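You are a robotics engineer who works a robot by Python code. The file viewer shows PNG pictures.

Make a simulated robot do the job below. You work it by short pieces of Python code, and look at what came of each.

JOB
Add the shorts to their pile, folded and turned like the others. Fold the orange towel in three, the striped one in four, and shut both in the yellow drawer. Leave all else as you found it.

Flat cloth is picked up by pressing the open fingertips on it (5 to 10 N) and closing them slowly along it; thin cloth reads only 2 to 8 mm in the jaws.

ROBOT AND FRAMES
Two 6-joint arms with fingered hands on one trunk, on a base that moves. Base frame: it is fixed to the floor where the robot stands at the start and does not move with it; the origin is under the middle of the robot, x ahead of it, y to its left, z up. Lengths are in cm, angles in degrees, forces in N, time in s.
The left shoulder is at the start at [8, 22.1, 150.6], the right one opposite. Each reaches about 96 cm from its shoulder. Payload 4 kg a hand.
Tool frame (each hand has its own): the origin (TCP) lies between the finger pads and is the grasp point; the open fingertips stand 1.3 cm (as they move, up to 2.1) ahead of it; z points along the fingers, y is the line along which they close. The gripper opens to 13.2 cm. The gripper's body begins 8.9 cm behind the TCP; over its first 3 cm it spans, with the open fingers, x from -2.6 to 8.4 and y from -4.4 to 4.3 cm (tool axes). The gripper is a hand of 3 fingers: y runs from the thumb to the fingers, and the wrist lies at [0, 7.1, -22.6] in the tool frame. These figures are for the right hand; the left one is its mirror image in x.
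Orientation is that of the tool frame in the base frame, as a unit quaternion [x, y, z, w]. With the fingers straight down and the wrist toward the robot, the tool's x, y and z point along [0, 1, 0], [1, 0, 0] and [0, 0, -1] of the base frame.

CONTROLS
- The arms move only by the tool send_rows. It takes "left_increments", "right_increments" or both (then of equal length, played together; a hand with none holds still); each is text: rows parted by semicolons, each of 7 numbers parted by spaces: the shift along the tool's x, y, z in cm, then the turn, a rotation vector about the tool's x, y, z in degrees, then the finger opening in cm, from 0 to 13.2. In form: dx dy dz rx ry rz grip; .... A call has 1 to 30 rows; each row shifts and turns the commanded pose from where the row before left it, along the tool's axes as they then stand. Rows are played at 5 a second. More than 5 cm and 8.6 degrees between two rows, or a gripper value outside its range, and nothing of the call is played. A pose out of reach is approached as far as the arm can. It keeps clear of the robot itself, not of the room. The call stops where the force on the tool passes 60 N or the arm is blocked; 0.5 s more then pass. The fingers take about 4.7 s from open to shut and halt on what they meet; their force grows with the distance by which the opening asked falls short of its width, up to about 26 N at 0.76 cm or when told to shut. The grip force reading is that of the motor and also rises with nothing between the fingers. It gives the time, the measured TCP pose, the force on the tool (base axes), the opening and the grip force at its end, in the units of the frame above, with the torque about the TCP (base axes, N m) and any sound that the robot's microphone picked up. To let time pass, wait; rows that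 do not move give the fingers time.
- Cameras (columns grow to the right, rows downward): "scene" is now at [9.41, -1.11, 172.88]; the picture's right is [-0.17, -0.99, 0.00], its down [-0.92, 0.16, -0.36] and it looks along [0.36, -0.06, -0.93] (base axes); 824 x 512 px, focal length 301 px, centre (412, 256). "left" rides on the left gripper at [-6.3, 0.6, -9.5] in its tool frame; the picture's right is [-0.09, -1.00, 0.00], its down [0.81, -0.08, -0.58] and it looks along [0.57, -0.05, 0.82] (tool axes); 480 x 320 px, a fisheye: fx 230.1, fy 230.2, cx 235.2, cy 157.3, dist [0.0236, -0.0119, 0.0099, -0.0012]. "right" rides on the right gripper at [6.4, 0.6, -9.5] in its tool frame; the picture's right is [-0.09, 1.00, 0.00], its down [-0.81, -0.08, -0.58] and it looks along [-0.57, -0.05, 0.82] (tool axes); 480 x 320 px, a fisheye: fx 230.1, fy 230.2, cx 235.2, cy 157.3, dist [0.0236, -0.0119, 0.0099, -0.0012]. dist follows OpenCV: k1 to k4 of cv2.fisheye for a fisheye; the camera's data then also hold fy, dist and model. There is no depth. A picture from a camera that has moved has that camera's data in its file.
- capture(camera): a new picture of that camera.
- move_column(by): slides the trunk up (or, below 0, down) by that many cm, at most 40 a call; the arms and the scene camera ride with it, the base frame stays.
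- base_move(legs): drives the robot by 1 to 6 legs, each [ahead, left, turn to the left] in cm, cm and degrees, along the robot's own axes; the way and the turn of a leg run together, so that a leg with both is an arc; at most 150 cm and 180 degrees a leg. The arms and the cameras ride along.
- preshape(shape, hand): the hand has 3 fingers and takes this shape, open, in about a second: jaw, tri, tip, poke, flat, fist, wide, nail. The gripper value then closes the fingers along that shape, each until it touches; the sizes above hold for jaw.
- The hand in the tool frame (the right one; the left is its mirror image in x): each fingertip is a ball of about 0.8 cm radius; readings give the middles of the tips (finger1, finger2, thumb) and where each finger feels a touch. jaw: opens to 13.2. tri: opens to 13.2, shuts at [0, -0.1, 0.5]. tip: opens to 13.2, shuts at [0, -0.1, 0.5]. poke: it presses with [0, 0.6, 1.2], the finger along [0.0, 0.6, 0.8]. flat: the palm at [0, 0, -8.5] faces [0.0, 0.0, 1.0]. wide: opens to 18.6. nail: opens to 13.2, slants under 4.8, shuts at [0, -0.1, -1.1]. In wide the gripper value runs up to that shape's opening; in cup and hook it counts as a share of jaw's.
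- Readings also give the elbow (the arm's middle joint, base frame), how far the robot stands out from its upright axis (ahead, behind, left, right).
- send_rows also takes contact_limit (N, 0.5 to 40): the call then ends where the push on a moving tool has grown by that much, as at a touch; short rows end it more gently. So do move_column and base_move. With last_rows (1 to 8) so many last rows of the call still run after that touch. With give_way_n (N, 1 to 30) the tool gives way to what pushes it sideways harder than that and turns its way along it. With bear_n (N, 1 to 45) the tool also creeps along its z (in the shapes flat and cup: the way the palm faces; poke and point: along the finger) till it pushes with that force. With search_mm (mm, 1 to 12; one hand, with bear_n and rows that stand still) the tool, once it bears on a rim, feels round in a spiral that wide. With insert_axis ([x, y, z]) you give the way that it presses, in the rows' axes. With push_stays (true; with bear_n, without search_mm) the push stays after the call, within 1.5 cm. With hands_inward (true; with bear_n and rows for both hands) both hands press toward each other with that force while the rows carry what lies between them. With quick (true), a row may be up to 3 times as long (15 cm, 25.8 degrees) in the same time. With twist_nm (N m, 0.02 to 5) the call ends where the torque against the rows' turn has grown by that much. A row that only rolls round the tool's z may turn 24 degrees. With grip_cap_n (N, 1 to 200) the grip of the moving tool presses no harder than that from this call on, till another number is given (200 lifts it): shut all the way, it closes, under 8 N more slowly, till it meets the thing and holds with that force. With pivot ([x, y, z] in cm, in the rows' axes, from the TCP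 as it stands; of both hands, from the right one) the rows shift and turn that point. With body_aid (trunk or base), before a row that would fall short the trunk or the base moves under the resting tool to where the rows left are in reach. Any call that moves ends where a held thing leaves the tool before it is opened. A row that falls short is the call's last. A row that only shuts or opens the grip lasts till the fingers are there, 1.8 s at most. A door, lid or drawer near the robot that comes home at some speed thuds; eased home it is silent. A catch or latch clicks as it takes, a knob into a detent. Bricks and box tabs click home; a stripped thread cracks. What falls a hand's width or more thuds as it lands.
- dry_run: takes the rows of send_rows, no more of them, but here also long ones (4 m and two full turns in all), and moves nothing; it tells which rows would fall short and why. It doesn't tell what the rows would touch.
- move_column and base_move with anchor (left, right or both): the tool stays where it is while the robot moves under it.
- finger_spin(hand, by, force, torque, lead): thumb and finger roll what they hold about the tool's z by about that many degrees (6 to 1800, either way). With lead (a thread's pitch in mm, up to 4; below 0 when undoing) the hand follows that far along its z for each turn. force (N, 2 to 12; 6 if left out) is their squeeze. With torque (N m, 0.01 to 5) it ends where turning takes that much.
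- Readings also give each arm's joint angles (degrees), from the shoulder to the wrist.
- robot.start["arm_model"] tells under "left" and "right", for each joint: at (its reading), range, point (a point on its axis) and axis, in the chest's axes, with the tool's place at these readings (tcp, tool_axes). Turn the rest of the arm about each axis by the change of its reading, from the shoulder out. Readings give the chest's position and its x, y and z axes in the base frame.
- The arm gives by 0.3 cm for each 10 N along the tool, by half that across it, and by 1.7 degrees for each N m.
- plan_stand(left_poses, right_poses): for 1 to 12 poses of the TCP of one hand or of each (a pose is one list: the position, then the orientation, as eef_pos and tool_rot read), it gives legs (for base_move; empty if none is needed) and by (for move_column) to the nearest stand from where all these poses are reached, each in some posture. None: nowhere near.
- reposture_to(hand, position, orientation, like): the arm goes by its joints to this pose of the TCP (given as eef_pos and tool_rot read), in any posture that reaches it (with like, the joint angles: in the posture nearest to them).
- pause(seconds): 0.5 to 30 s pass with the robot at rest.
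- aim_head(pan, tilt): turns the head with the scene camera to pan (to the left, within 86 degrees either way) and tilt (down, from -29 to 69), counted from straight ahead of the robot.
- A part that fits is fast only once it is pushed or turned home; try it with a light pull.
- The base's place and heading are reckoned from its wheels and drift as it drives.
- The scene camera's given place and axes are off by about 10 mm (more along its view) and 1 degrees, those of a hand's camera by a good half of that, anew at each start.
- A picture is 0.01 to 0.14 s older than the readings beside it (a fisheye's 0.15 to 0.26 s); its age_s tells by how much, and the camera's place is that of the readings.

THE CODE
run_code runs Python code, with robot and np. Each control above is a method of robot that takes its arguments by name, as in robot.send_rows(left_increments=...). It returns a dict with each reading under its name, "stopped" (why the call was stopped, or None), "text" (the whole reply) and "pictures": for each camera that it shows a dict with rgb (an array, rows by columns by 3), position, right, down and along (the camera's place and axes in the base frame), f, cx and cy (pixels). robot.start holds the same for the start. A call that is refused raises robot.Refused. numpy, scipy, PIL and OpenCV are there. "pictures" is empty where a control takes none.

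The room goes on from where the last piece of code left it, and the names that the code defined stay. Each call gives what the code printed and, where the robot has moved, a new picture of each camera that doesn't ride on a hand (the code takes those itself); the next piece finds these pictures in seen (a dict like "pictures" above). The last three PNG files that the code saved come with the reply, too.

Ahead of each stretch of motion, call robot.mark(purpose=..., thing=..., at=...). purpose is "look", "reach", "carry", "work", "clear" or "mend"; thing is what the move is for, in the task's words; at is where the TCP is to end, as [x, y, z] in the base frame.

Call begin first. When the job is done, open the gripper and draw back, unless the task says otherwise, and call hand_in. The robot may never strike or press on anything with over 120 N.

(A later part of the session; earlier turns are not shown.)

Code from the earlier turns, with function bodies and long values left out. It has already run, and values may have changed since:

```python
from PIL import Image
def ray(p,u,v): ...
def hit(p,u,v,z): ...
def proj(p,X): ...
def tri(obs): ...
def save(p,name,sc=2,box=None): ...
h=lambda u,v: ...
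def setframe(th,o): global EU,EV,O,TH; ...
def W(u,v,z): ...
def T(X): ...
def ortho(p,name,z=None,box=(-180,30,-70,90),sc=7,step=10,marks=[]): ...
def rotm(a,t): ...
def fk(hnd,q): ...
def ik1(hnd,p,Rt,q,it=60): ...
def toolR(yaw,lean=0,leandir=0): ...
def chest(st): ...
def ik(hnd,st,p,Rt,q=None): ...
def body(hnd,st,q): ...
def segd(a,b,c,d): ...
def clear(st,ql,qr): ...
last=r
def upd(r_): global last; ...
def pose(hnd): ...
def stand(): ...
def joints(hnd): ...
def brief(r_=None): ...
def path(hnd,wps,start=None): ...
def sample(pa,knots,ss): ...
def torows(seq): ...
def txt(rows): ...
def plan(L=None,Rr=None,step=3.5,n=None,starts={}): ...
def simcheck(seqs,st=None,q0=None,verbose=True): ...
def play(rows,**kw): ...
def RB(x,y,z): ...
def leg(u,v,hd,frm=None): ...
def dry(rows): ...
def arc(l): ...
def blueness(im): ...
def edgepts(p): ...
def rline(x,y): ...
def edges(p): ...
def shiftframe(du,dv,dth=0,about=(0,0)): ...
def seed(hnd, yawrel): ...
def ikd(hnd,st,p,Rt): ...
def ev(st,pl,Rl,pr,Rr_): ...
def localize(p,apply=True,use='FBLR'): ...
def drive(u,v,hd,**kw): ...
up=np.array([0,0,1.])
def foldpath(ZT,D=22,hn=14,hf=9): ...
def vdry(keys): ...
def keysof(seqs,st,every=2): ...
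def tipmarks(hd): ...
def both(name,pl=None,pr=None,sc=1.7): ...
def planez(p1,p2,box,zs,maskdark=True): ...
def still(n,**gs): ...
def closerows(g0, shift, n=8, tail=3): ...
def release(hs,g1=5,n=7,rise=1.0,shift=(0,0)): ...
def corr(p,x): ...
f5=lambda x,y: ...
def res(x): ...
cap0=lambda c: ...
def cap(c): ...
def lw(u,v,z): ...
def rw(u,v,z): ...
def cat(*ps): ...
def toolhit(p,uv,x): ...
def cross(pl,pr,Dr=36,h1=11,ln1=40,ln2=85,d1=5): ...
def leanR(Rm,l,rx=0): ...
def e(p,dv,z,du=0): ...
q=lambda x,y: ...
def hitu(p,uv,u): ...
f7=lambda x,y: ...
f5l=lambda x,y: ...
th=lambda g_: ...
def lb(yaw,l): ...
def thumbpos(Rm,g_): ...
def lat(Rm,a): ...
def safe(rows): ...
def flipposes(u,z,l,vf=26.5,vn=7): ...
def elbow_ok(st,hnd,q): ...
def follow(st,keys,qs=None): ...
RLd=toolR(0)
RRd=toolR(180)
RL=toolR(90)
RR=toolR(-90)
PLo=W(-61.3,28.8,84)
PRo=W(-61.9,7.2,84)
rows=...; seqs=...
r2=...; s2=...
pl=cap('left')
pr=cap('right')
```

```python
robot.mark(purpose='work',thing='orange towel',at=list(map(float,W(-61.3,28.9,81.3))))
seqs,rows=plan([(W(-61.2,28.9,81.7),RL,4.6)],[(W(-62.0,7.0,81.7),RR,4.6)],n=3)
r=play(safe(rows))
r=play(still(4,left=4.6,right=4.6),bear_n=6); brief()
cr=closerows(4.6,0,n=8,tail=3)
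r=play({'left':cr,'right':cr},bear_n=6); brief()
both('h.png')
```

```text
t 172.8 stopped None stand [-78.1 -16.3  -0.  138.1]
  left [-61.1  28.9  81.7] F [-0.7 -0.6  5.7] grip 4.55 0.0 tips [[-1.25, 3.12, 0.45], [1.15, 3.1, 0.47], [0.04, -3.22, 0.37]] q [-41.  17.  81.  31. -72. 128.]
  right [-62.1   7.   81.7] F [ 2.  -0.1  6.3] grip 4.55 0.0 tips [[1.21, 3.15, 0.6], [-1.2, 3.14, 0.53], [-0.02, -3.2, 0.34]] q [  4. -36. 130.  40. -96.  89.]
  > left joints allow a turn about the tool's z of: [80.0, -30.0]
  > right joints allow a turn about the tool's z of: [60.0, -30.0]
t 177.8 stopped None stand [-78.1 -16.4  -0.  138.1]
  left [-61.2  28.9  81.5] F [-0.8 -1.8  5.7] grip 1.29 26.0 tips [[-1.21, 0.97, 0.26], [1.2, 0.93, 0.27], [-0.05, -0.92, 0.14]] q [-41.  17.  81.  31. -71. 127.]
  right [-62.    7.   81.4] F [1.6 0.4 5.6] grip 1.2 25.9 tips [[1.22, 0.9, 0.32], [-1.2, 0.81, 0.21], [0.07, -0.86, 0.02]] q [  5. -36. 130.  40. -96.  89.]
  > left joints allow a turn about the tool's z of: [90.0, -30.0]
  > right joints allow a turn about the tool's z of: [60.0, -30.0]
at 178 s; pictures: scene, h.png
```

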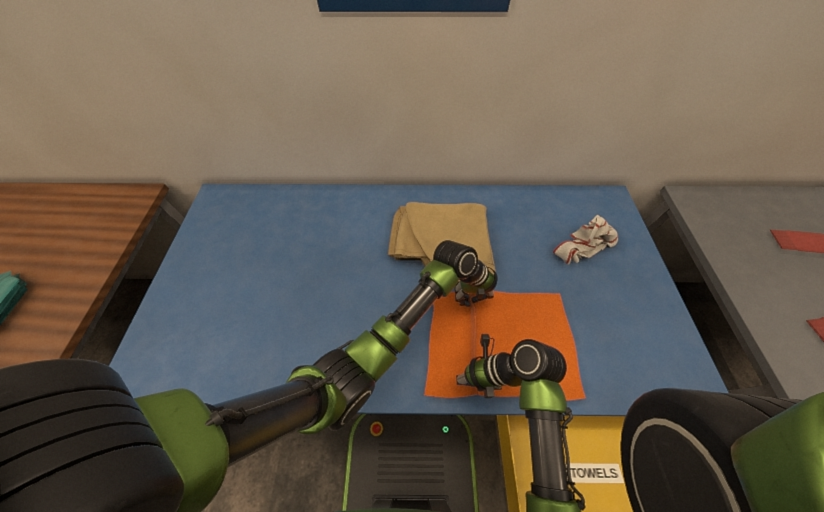

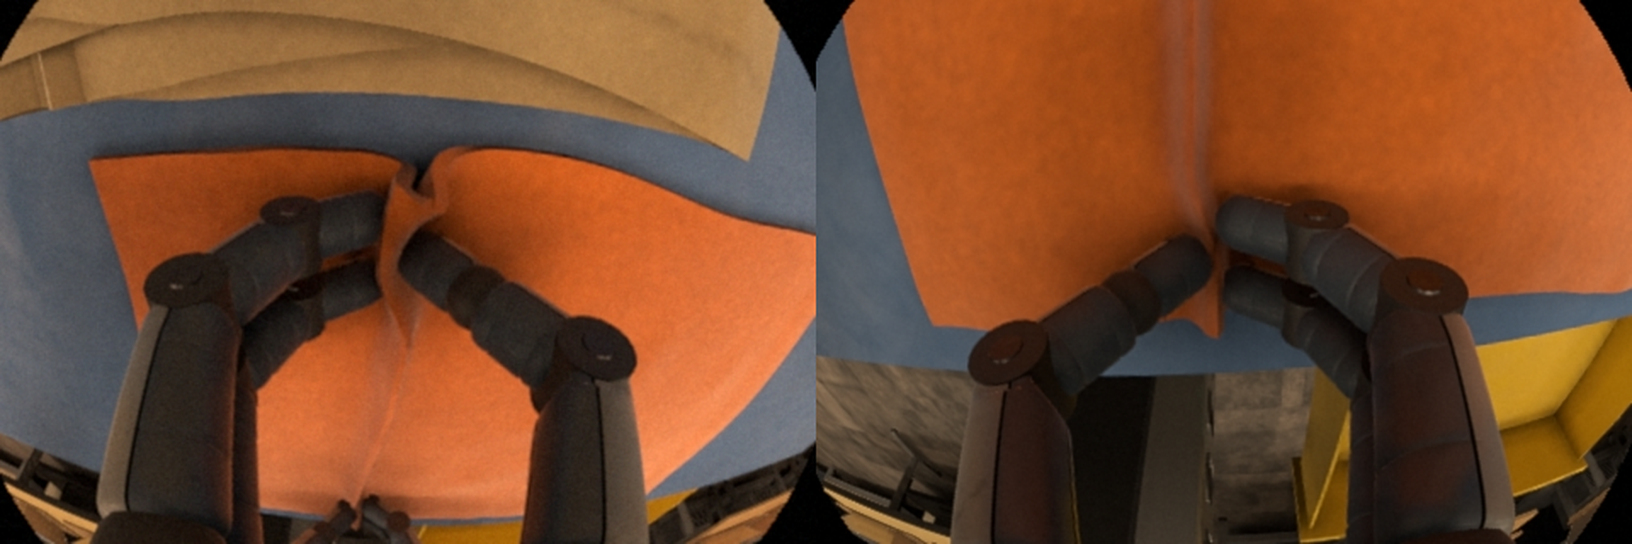

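```python
seqs,rows=plan([(W(-61.2,28.9,84),RL,0),(W(-60.5,28.9,90),RL,0)],[(W(-62.0,6.9,84),RR,0),(W(-60.9,6.7,90),RR,0)],step=1.6)
simcheck(seqs)
robot.mark(purpose='carry',thing='orange towel',at=list(map(float,W(-60.5,28.9,110))))
r=play(safe(rows)); brief()
if last['left_grip_width']>0.4 and last['right_grip_width']>0.4 and not r['stopped']:
    r=upd(robot.move_column(by=20.3)); brief()
both('h.png'); p=cap('scene'); S31=p; save(p,'s.png',1.7)
```

```text
sim: n 7 err 0.0 clear 9.5 elbowz 103.5 jump 3 {'left': array([-41.,  20.,  90.,  29., -83., 135.]), 'right': array([   8.,  -35.,  143.,   42., -110.,   96.])}
t 180.2 stopped None stand [-78.1 -16.2  -0.  138.1]
  left [-60.5  28.9  89.7] F [-0.1 -1.1 -0.8] grip 1.24 25.8 tips [[-1.21, 0.97, 0.26], [1.21, 0.94, 0.26], [-0.05, -0.92, 0.14]] q [-41.  20.  91.  29. -82. 134.]
  right [-61.    6.8  89.7] F [ 0.4  1.  -0.9] grip 1.15 25.8 tips [[1.22, 0.9, 0.32], [-1.2, 0.81, 0.21], [0.07, -0.86, 0.02]] q [   8.  -35.  143.   42. -109.   96.]
  > left joints allow a turn about the tool's z of: [60.0, -30.0]
  > right joints allow a turn about the tool's z of: [40.0, -10.0]
t 183.4 stopped None stand [-78.1 -16.2  -0.  158.4]
  left [-60.5  28.9 109.8] F [ 0.1 -0.8 -0.8] grip 1.24 26.0 tips [[-1.21, 0.97, 0.26], [1.21, 0.94, 0.26], [-0.05, -0.92, 0.14]] q [-41.  20.  90.  30. -82. 134.]
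  right [-61.    6.8 109.8] F [ 0.1  0.9 -0.5] grip 1.15 26.3 tips [[1.22, 0.9, 0.32], [-1.2, 0.81, 0.21], [0.07, -0.86, 0.02]] q [   8.  -35.  143.   42. -109.   96.]
at 186 s; pictures: scene, h.png, s.png
```

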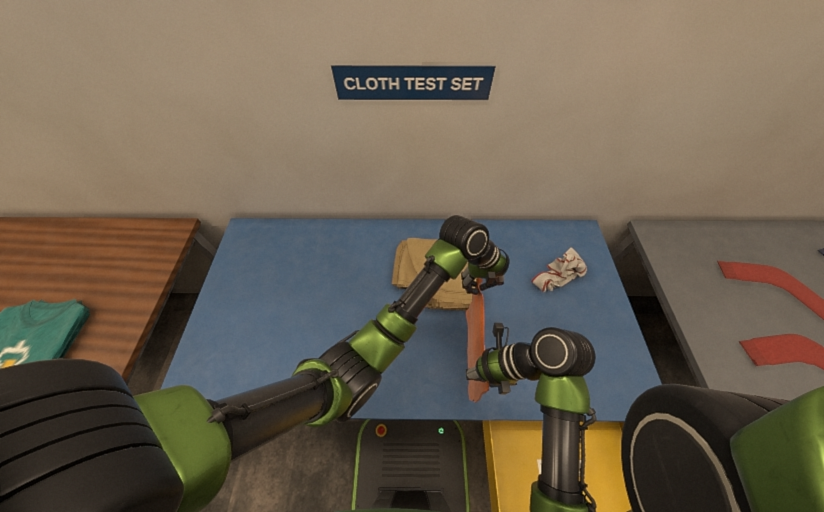

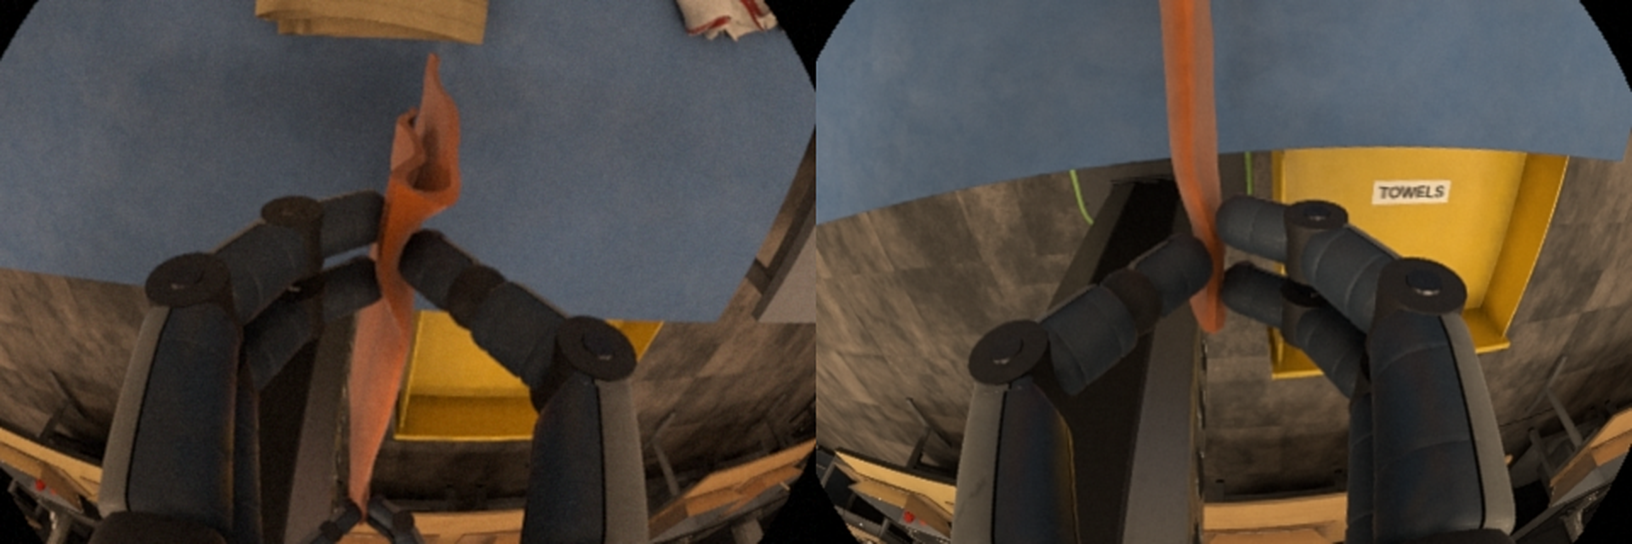

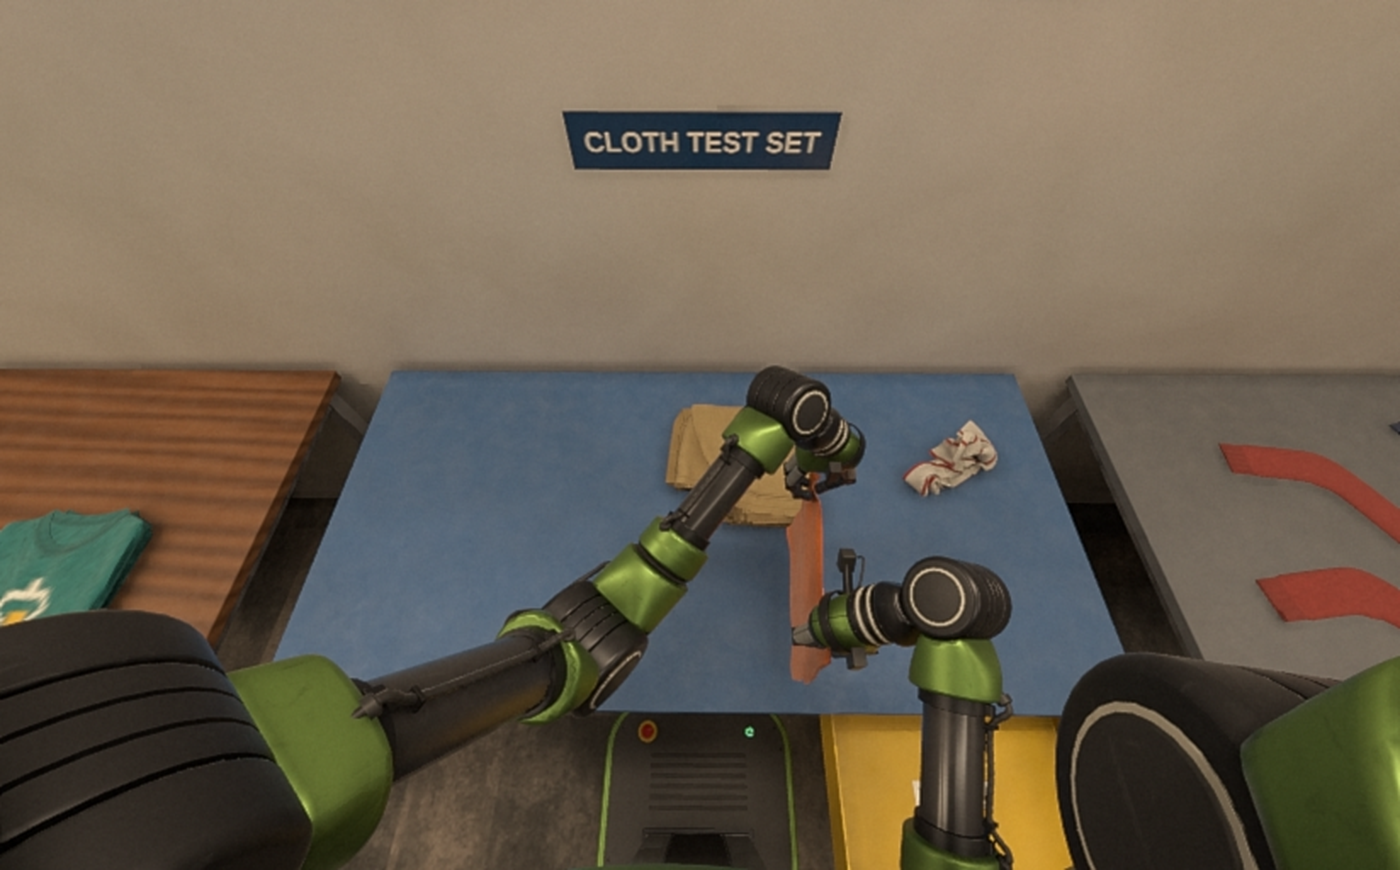

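```python
for st in [(-75,-20,-90,139.5),(-75,-20,-90,137)]:
    print(st)
    for v,z in ((-23,92),(-38,77),(-25,64.3)):
        print('   ',v,z,ev(st,W(-24,v,z),RLd,W(-46,v,z),RRd))
robot.mark(purpose='carry',thing='orange towel',at=list(map(float,W(-30,-37.5,109.8))))
r=drive(-75,-20,-90); brief()
r=upd(robot.aim_head(pan=0,tilt=68))
p=cap('scene'); S32=p; save(p,'s.png',1.7); both('h.png')
ortho(p,'o.png',z=80.05,box=(-100,20,-70,80),sc=6,step=10)
```

```text
(-75, -20, -90, 139.5)
    -23 92 [  0.    0.    7.9 102.7  97.2 134.4 -94.3 -93.4]
    -38 77 [  0.    0.    9.7 104.   53.  114.2 -60.  -94.4]
    -25 64.3 [  0.    0.    9.7 102.5  31.6  86.  -51.  -58.2]
(-75, -20, -90, 137)
    -23 92 [  0.    0.    7.6 100.   99.8 137.5 -97.4 -97.5]
    -38 77 [  0.    0.    9.7 101.6  59.2 118.7 -64.1 -97.5]
    -25 64.3 [  0.    0.    9.7 100.2  44.5  91.8 -56.7 -61.3]
t 190.5 stopped None stand [-75.  -20.2 -90.1 158.4]
  left [-29.9 -37.9 109.9] F [-2.   0.1 -0.5] grip 1.15 25.8 tips [[-1.24, 1.01, 0.38], [1.21, 0.94, 0.26], [-0.03, -0.75, 0.12]] q [-41.  20.  91.  29. -82. 134.]
  right [-52.  -37.4 110. ] F [ 1.8 -0.9 -0.9] grip 1.06 26.3 tips [[1.22, 0.9, 0.32], [-1.2, 0.81, 0.21], [0.07, -0.78, 0.1]] q [   8.  -35.  143.   42. -109.   96.]
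at 193 s; pictures: scene, s.png, h.png, o.png
```

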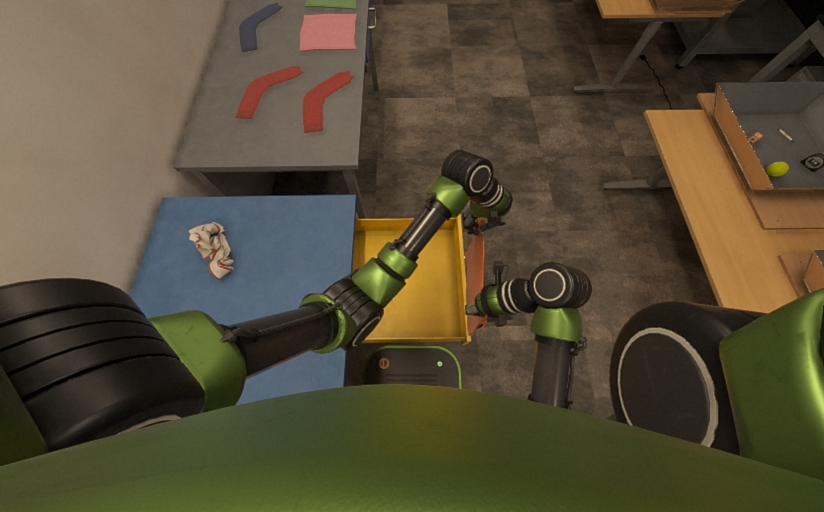

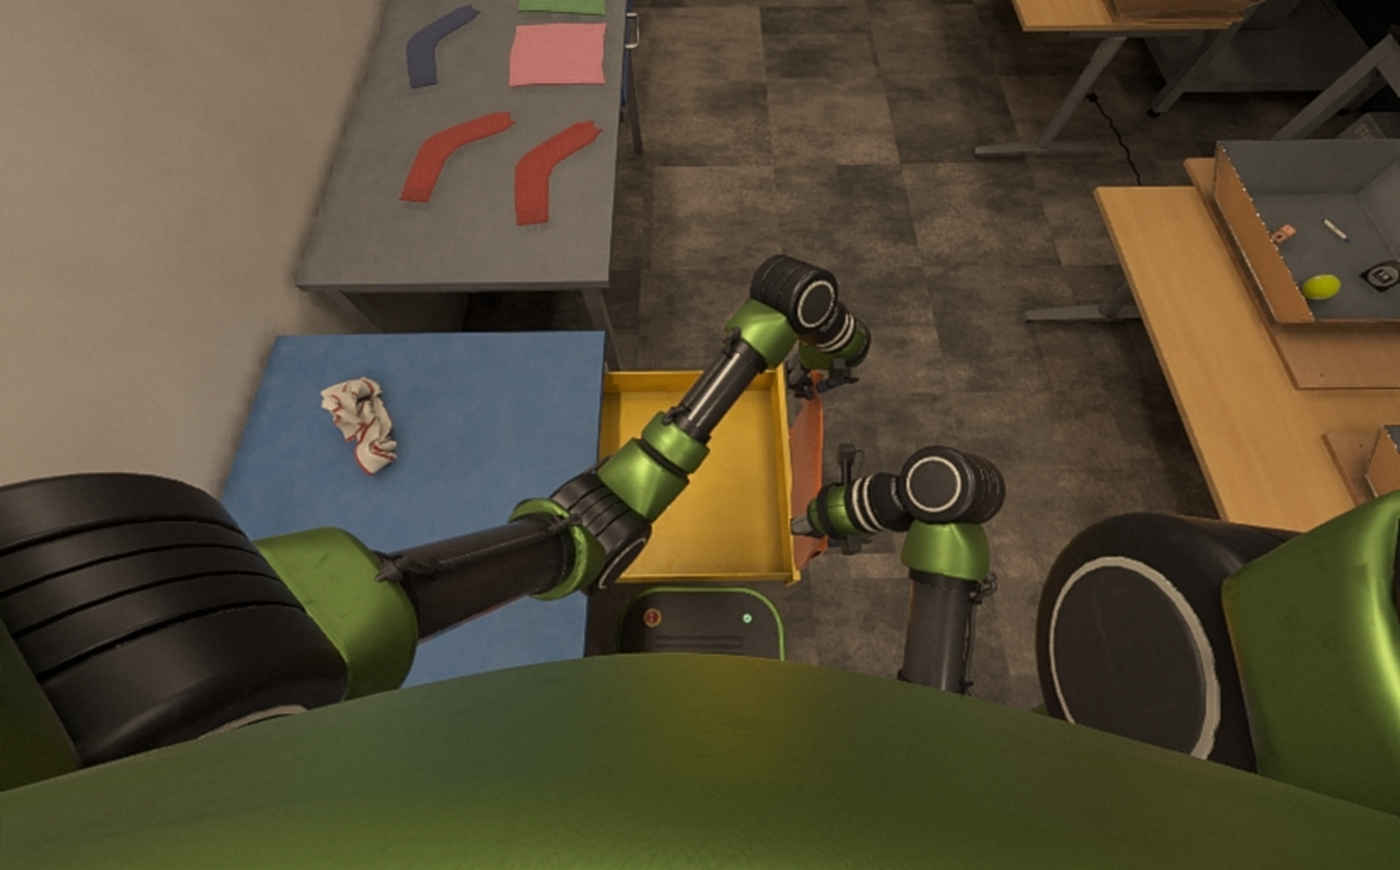

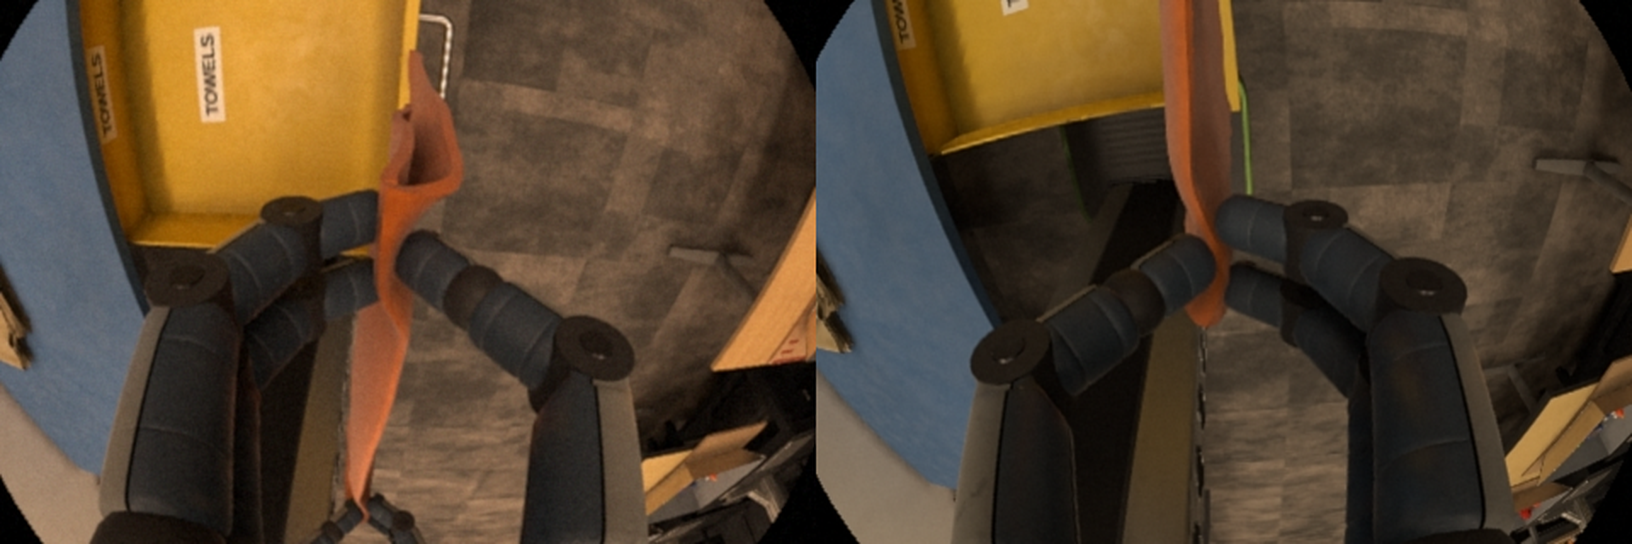

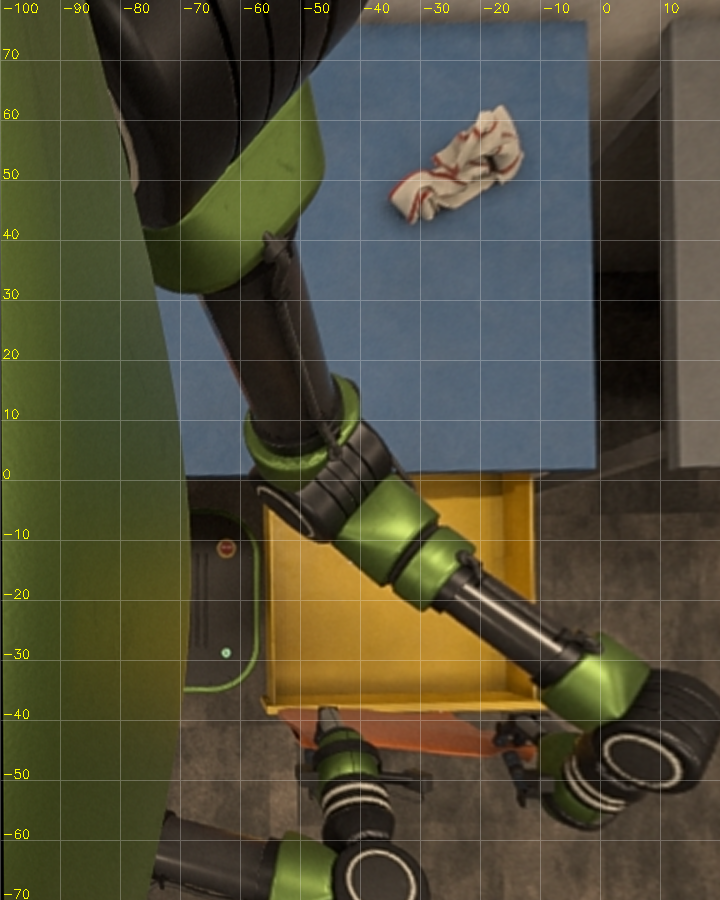

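```python
o=edges(S32); print(o)
HL32=cap('left');HR32=cap('right')
save(S32,'s.png',4,(330,180,520,370)); save(HL32,'l.png',2.5); save(HR32,'r.png',2.5)
```

```text
F angle 0.58 at -33: 1.20 n 14 span 58.0
B angle 0.98 at -26: 75.99 n 17 span 32.0
R angle 1.09 at 38: -1.33 n 43 span 63.0
{'F': (np.float64(0.010206077015643788), np.float64(1.5348074608904947), 14, np.float64(-32.57142857142857), np.float64(58.0)), 'B': (np.float64(0.017156862745097406), np.float64(76.43627450980408), 17, np.float64(-26.0), np.float64(32.0)), 'R': (np.float64(-0.01906104231685632), np.float64(-0.618544246451214), 43, np.float64(37.5), np.float64(63.0))}
at 193 s; pictures: s.png, l.png, r.png
```

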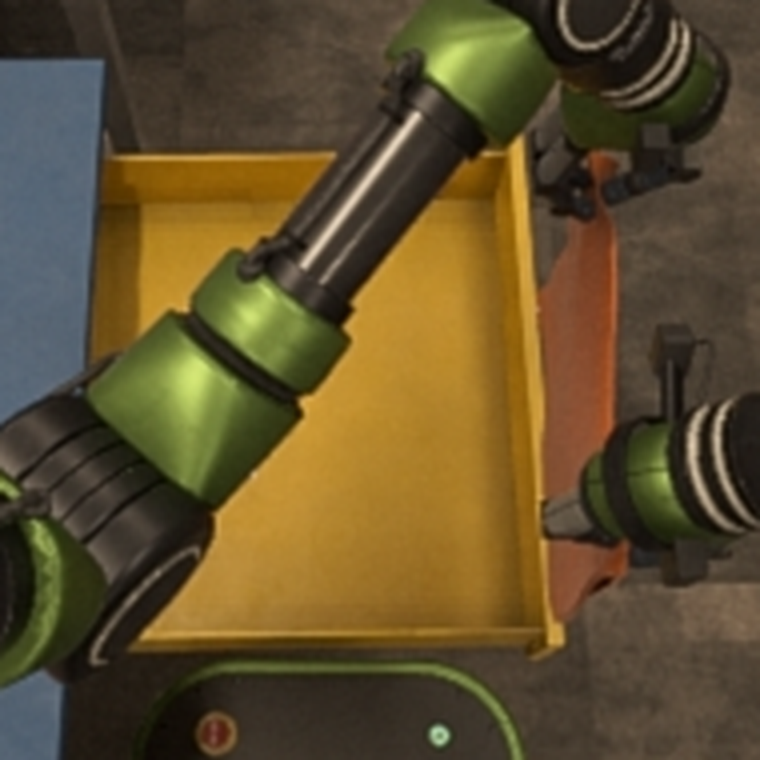

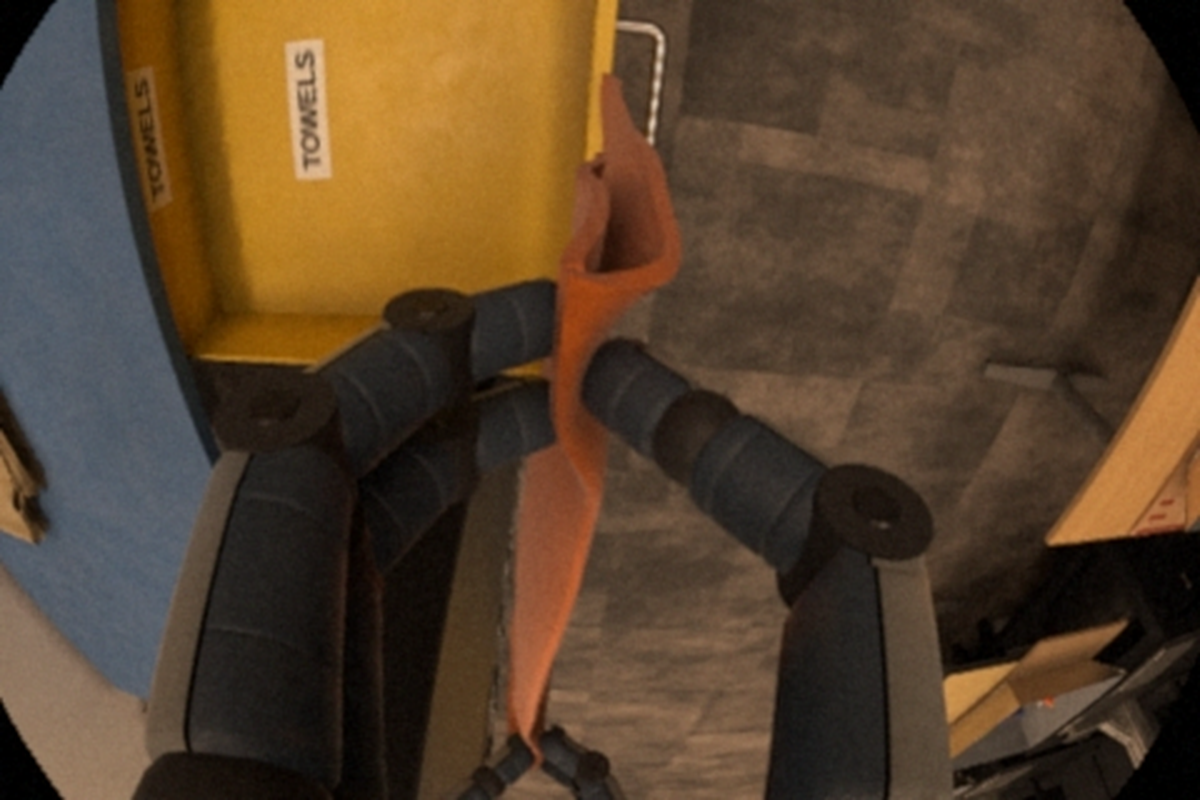

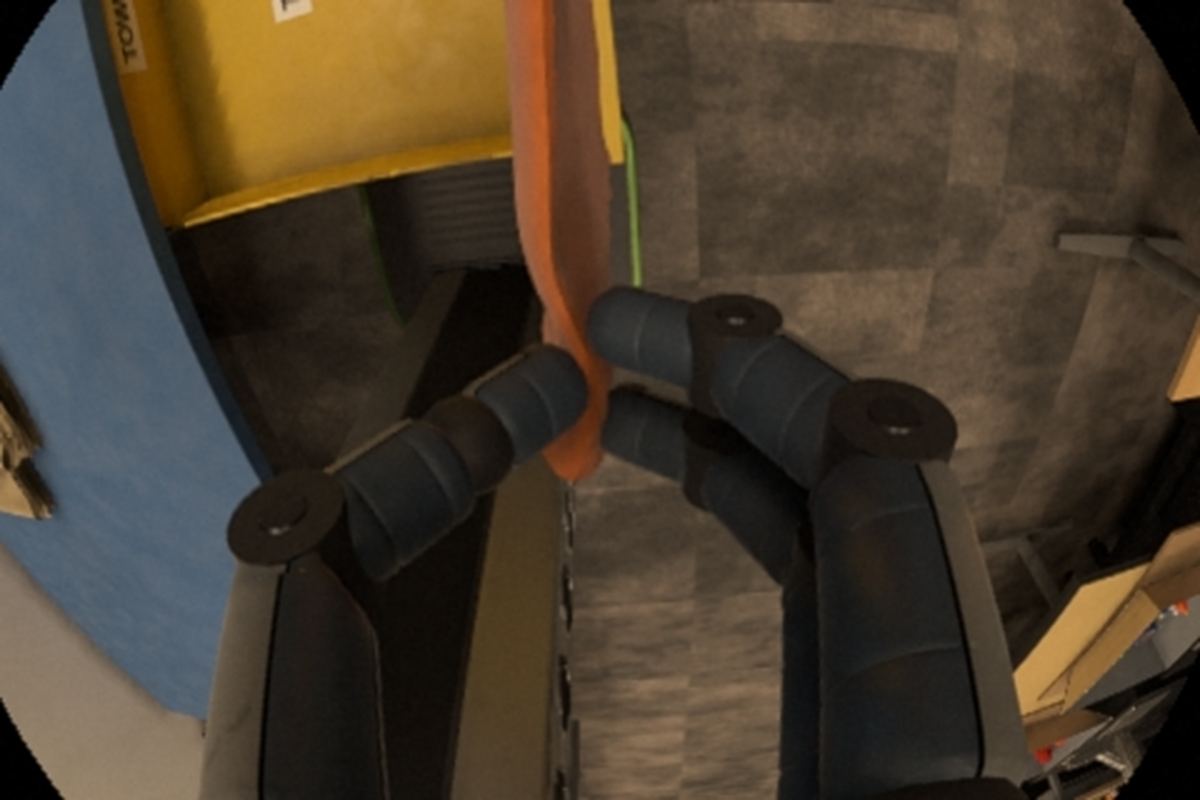

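```python
localize(S32)
def tt(name,obs):
    X,e=tri(obs);print(name,np.round(T(X),1),e)
L=lambda x,y:(HL32,x/2.5-.3,y/2.5-.3); Rr=lambda x,y:(HR32,x/2.5-.3,y/2.5-.3); Sx=lambda x,y:(S32,330+x/4-.4,180+y/4-.4)
tt('panel corner',[Sx(563,645),Rr(624,162)])
tt('back top near',[L(192,356),Rr(185,222)])
tt('back floor near',[L(215,315),Rr(207,200)])
tt('label a',[L(332,178),Rr(312,12)])
tt('label b',[L(298,181),Rr(277,22)])
for z in (62,63,64):
    print(z,[np.round(T(hit(*Sx(*q),z))[:2],1) for q in((495,203),(527,625),(140,205))])
for z in (75,76,77):
    print(z,[np.round(T(hit(*Sx(*q),z))[:2],1) for q in((505,155),(543,645),(110,155),(140,648))])
brief()
ortho(S32,'o.png',z=63,box=(-70,5,-55,15),sc=10,step=5)
ortho(HL32,'ol.png',z=63,box=(-70,5,-55,15),sc=10,step=5)
```

```text
F angle 0.58 at -33: 1.20 n 14 span 58.0
B angle 0.98 at -26: 75.99 n 17 span 32.0
R angle 1.09 at 38: -1.33 n 43 span 63.0
correction du -1.34 dv 0.24 dth 0.95
stand [-74.7 -20.6 -91.  158.4]
panel corner [-55.  -40.5  76. ] [array([0.3, 0.2]), array([-0.6, -0.2])]
back top near [-53.7   1.6  73.6] [array([ 2.6, -0.7]), array([-2.9,  1. ])]
back floor near [-53.5   4.2  65. ] [array([ 1. , -0.3]), array([-1. ,  0.4])]
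label a [-37.8 -13.3  63.7] [array([ 0.2, -0. ]), array([-0.2,  0. ])]
label b [-37.7  -9.8  64.5] [array([ 0.3, -0. ]), array([-0.3,  0.1])]
62 [array([ -7. , -39.5]), array([-51.7, -39.7]), array([-6.8, -0.8])]
63 [array([ -7.5, -39.3]), array([-51.8, -39.6]), array([-7.3, -1. ])]
64 [array([ -8. , -39.1]), array([-51.9, -39.4]), array([-7.8, -1.2])]
75 [array([ -8.2, -38.7]), array([-54.9, -38.9]), array([-7.7,  0.2]), array([-54.7,  -5. ])]
76 [array([ -8.7, -38.6]), array([-55. , -38.7]), array([-8.3, -0. ]), array([-54.8,  -5.1])]
77 [array([ -9.3, -38.4]), array([-55.1, -38.5]), array([-8.8, -0.2]), array([-54.9,  -5.3])]
t 191.9 stopped None stand [-74.7 -20.6 -91.  158.4]
  left [-29.9 -39.  109.9] F [-1.8  0.  -0.3] grip 1.15 26.1 tips [[-1.24, 1.01, 0.38], [1.21, 0.94, 0.26], [-0.03, -0.75, 0.12]] q [-41.  20.  91.  29. -82. 134.]
  right [-52.  -38.1 110. ] F [ 1.8 -0.7 -1.1] grip 1.06 26.5 tips [[1.22, 0.9, 0.32], [-1.2, 0.81, 0.21], [0.07, -0.78, 0.1]] q [   8.  -35.  143.   42. -109.   96.]
at 193 s; pictures: o.png, ol.png
```

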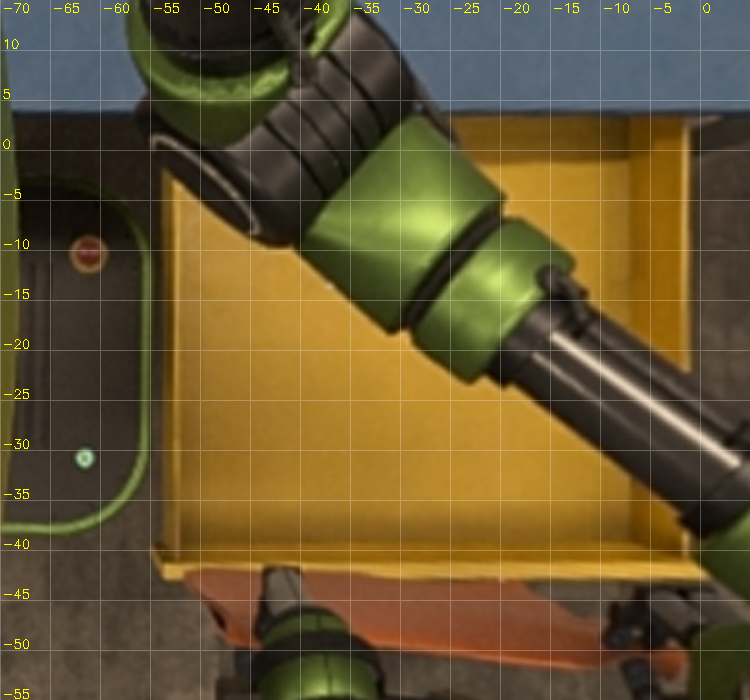

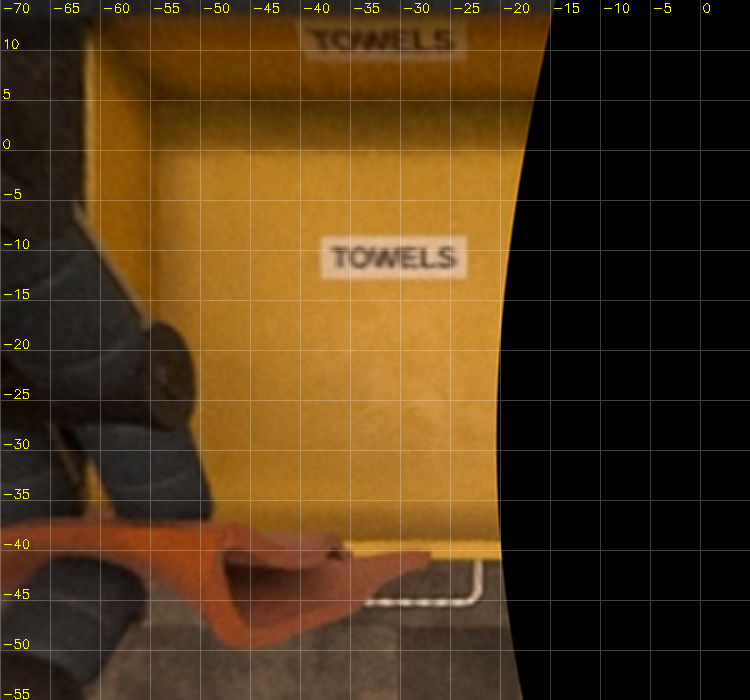

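```python
RLd=toolR(0);RRd=toolR(180)
UL,UR=-23.1,-44.9
seqs,rows=plan([(W(UL,-18.5,112),RLd,0)],[(W(UR,-18.5,112),RRd,0)],step=2.2)
w=simcheck(seqs); safe(rows)
st=stand(); st2=st[:3]+(139.6,)
vdry([(st,(W(UL,-18.5,112),RLd),(W(UR,-18.5,112),RRd))]+[(st2,(W(UL,v,z),RLd),(W(UR,v,z),RRd)) for v,z in((-18.5,93.2),(-26,85.5),(-33,78.3),(-26,72),(-20,66.5),(-17,66))])
robot.mark(purpose='carry',thing='orange towel',at=list(map(float,W(UL,-18.5,93.3))))
r=play(rows); brief()
HL33=cap('left');HR33=cap('right');S33=cap('scene');both('h.png',HL33,HR33)
```

```text
sim: n 11 err 0.0 clear 5.6 elbowz 120.9 jump 7 {'left': array([ -15.,   14.,  102.,   39., -100.,  119.]), 'right': array([-39., -11., 131.,  31., -92., 136.])}
dry: every row is in reach
t 196.4 stopped None stand [-74.6 -20.5 -91.  158.4]
  left [-23.1 -18.5 112. ] F [-0.9  0.1 -0.7] grip 1.15 25.9 tips [[-1.24, 1.01, 0.38], [1.21, 0.94, 0.26], [-0.03, -0.75, 0.12]] q [ -16.   14.  102.   39. -100.  119.]
  right [-44.9 -18.5 112. ] F [ 0.2 -0.5 -0.6] grip 1.06 26.1 tips [[1.22, 0.9, 0.32], [-1.2, 0.81, 0.21], [0.07, -0.78, 0.1]] q [-39. -11. 131.  31. -92. 137.]
  > left joints allow a turn about the tool's z of: [20.0, -50.0]
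  > right joints allow a turn about the tool's z of: [30.0, -40.0]
at 198 s; pictures: scene, h.png
```

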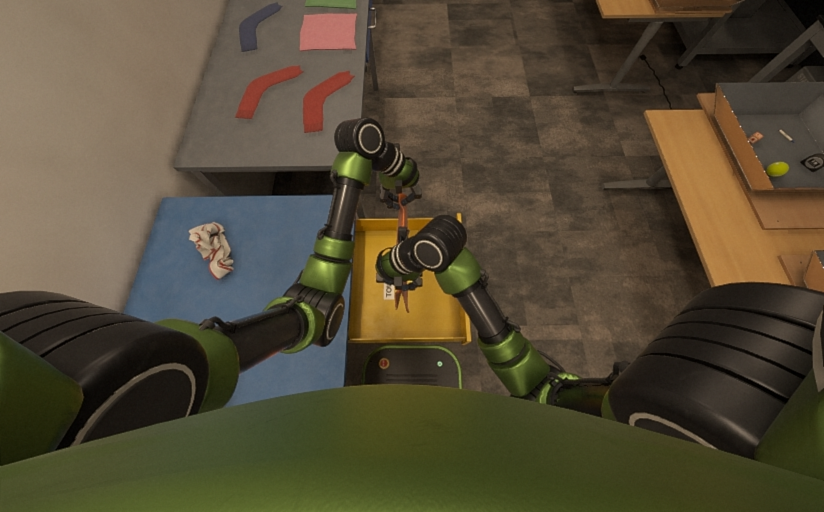

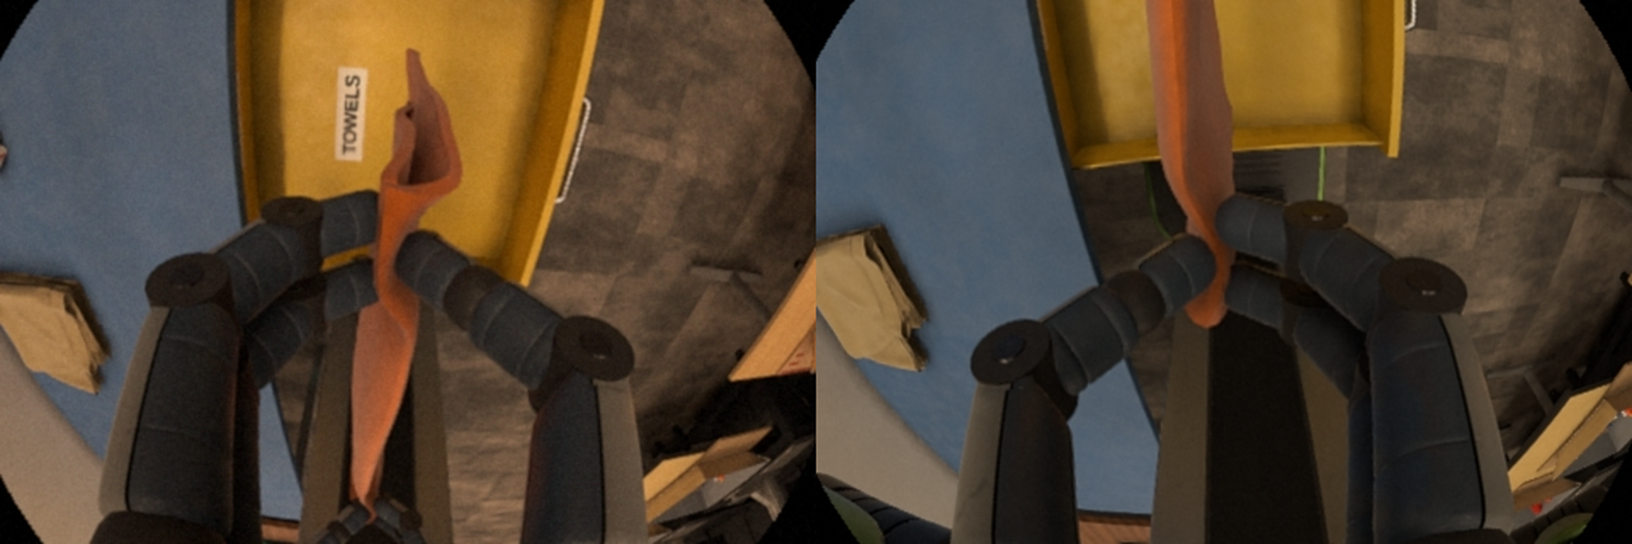

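```python
r=upd(robot.move_column(by=-18.0)); brief()
HL34=cap('left');HR34=cap('right');S34=cap('scene');both('h.png',HL34,HR34)
def labelpts(p,z0=64.5):
    im=ortho(p,None,z=z0,box=(-45,-18,-17,-5),sc=20,step=0).astype(float)
    return im
ims=[labelpts(p) for p in (HL32,HL33,HL34,S34)]
Image.fromarray(np.vstack(ims).astype(np.uint8)).save('lab.png')
save(S34,'s.png',4,(320,170,520,370))
```

```text
t 200.3 stopped None stand [-74.6 -20.5 -91.  140.4]
  left [-23.1 -18.5  94.1] F [ 0.1 -0.1 -0.3] grip 1.15 25.9 tips [[-1.24, 1.01, 0.38], [1.21, 0.94, 0.26], [-0.03, -0.75, 0.12]] q [ -16.   14.  102.   39. -100.  119.]
  right [-44.9 -18.5  94.1] F [ 0.4  0.1 -0.3] grip 1.06 26.1 tips [[1.22, 0.9, 0.32], [-1.2, 0.81, 0.21], [0.07, -0.78, 0.1]] q [-39. -11. 131.  31. -92. 137.]
at 201 s; pictures: scene, h.png, lab.png, s.png
```

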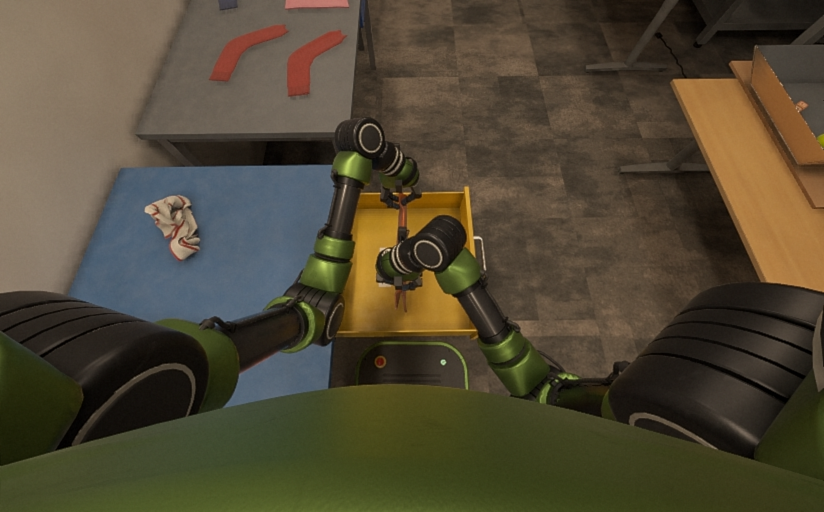

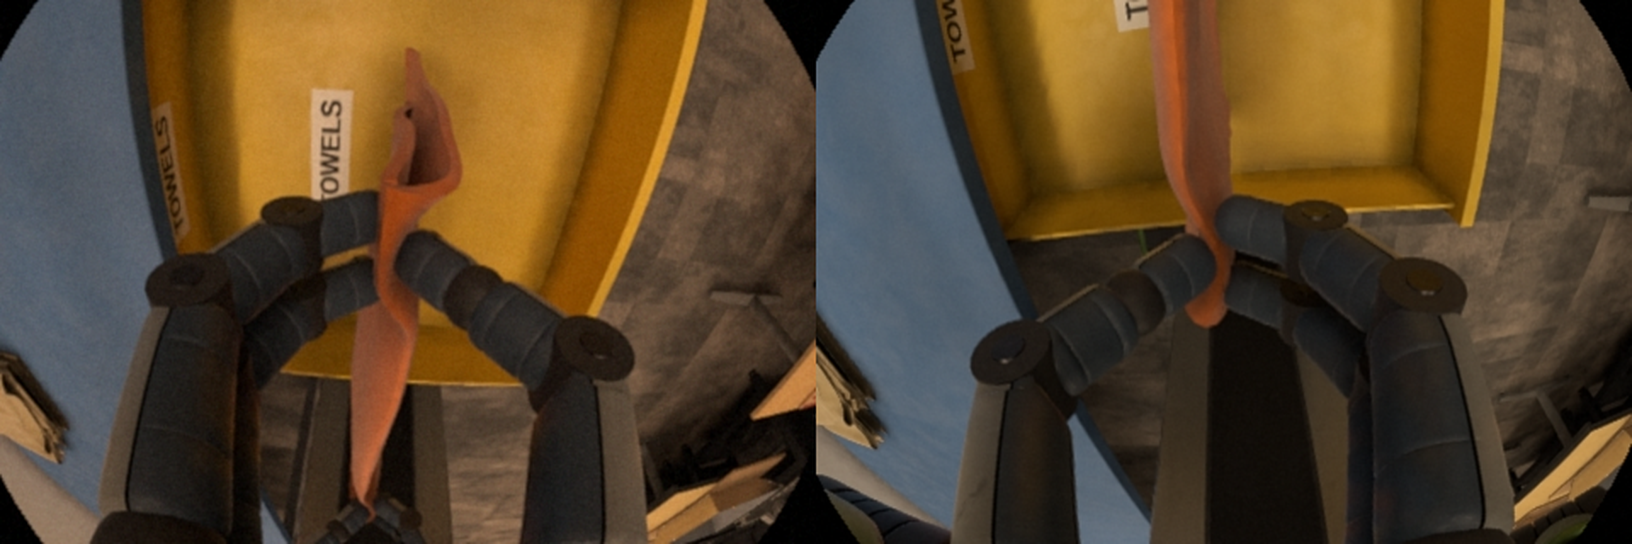

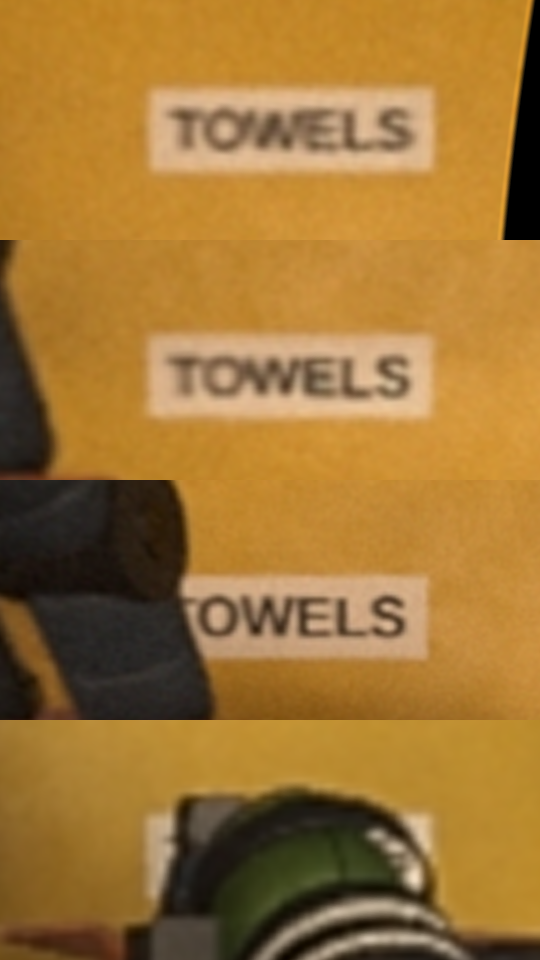

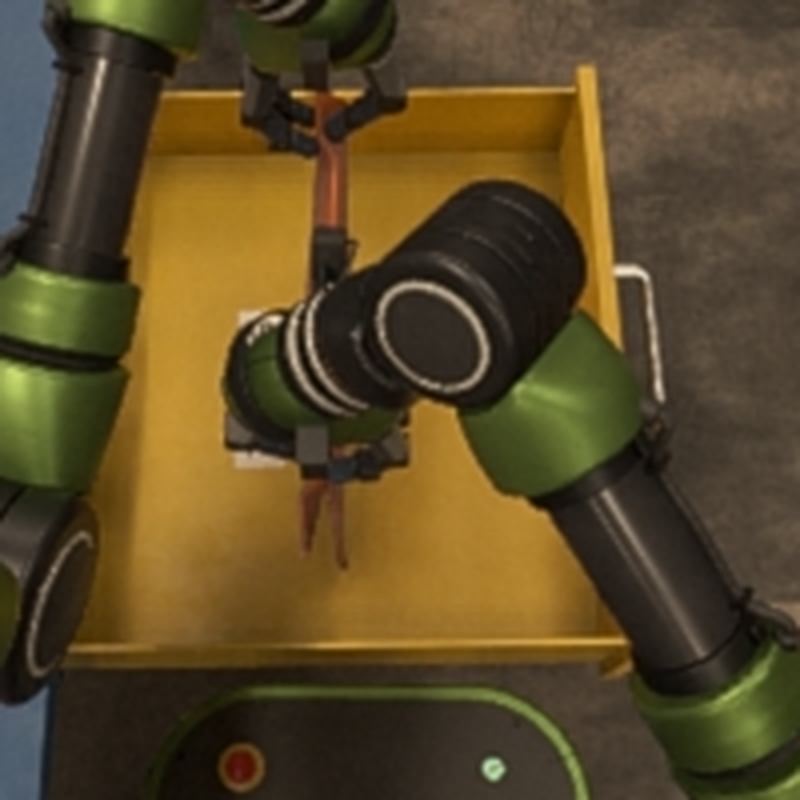

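```python
FZ=64.9
def two(wps,g=0,RLx=None,RRx=None,**kw):
    return plan([(W(UL,v,z),RLd if RLx is None else RLx,g) for v,z in wps],[(W(UR,v,z),RRd if RRx is None else RRx,g) for v,z in wps],**kw)
seqs,rows=two([(-19.6,92.6),(-26.8,85.6),(-33.7,78.8)],step=1.7)
simcheck(seqs)
robot.mark(purpose='work',thing='orange towel',at=list(map(float,W(UL,-33.7,78.8))))
r=play(safe(rows)); brief()
HL35=cap('left');HR35=cap('right');S35=cap('scene');both('h.png',HL35,HR35)
save(S35,'s.png',4,(320,170,520,370))
a=[ortho(p,'t.png',z=FZ+.3,box=(-55,-8,-42,-8),sc=11,step=5) for p in (S35,HL35,HR35)]
ims=[]
for p in (S35,HL35,HR35):
    ortho(p,'t.png',z=FZ+.3,box=(-55,-8,-42,-8),sc=11,step=5); ims.append(np.array(Image.open('t.png')))
import os; os.remove('t.png')
Image.fromarray(np.hstack(ims)).save('o.png')
```

```text
sim: n 14 err 0.0 clear 5.7 elbowz 102.9 jump 4 {'left': array([-32.,  22.,  64.,  36., -67., 114.]), 'right': array([ -6., -24., 115.,  40., -87.,  94.])}
t 204.6 stopped None stand [-74.7 -20.6 -91.  140.5]
  left [-23.  -33.8  78.7] F [-0.3  0.5 -0.6] grip 1.15 26.3 tips [[-1.24, 1.01, 0.38], [1.21, 0.94, 0.26], [-0.03, -0.75, 0.12]] q [-32.  22.  64.  36. -66. 114.]
  right [-44.8 -33.8  78.7] F [-0.3  1.  -0.2] grip 1.06 25.9 tips [[1.22, 0.9, 0.32], [-1.2, 0.81, 0.21], [0.07, -0.78, 0.1]] q [ -6. -24. 115.  40. -87.  94.]
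  > left joints allow a turn about the tool's z of: [80.0, -40.0]
  > right joints allow a turn about the tool's z of: [60.0, -40.0]
at 205 s; pictures: scene, h.png, s.png, o.png
```

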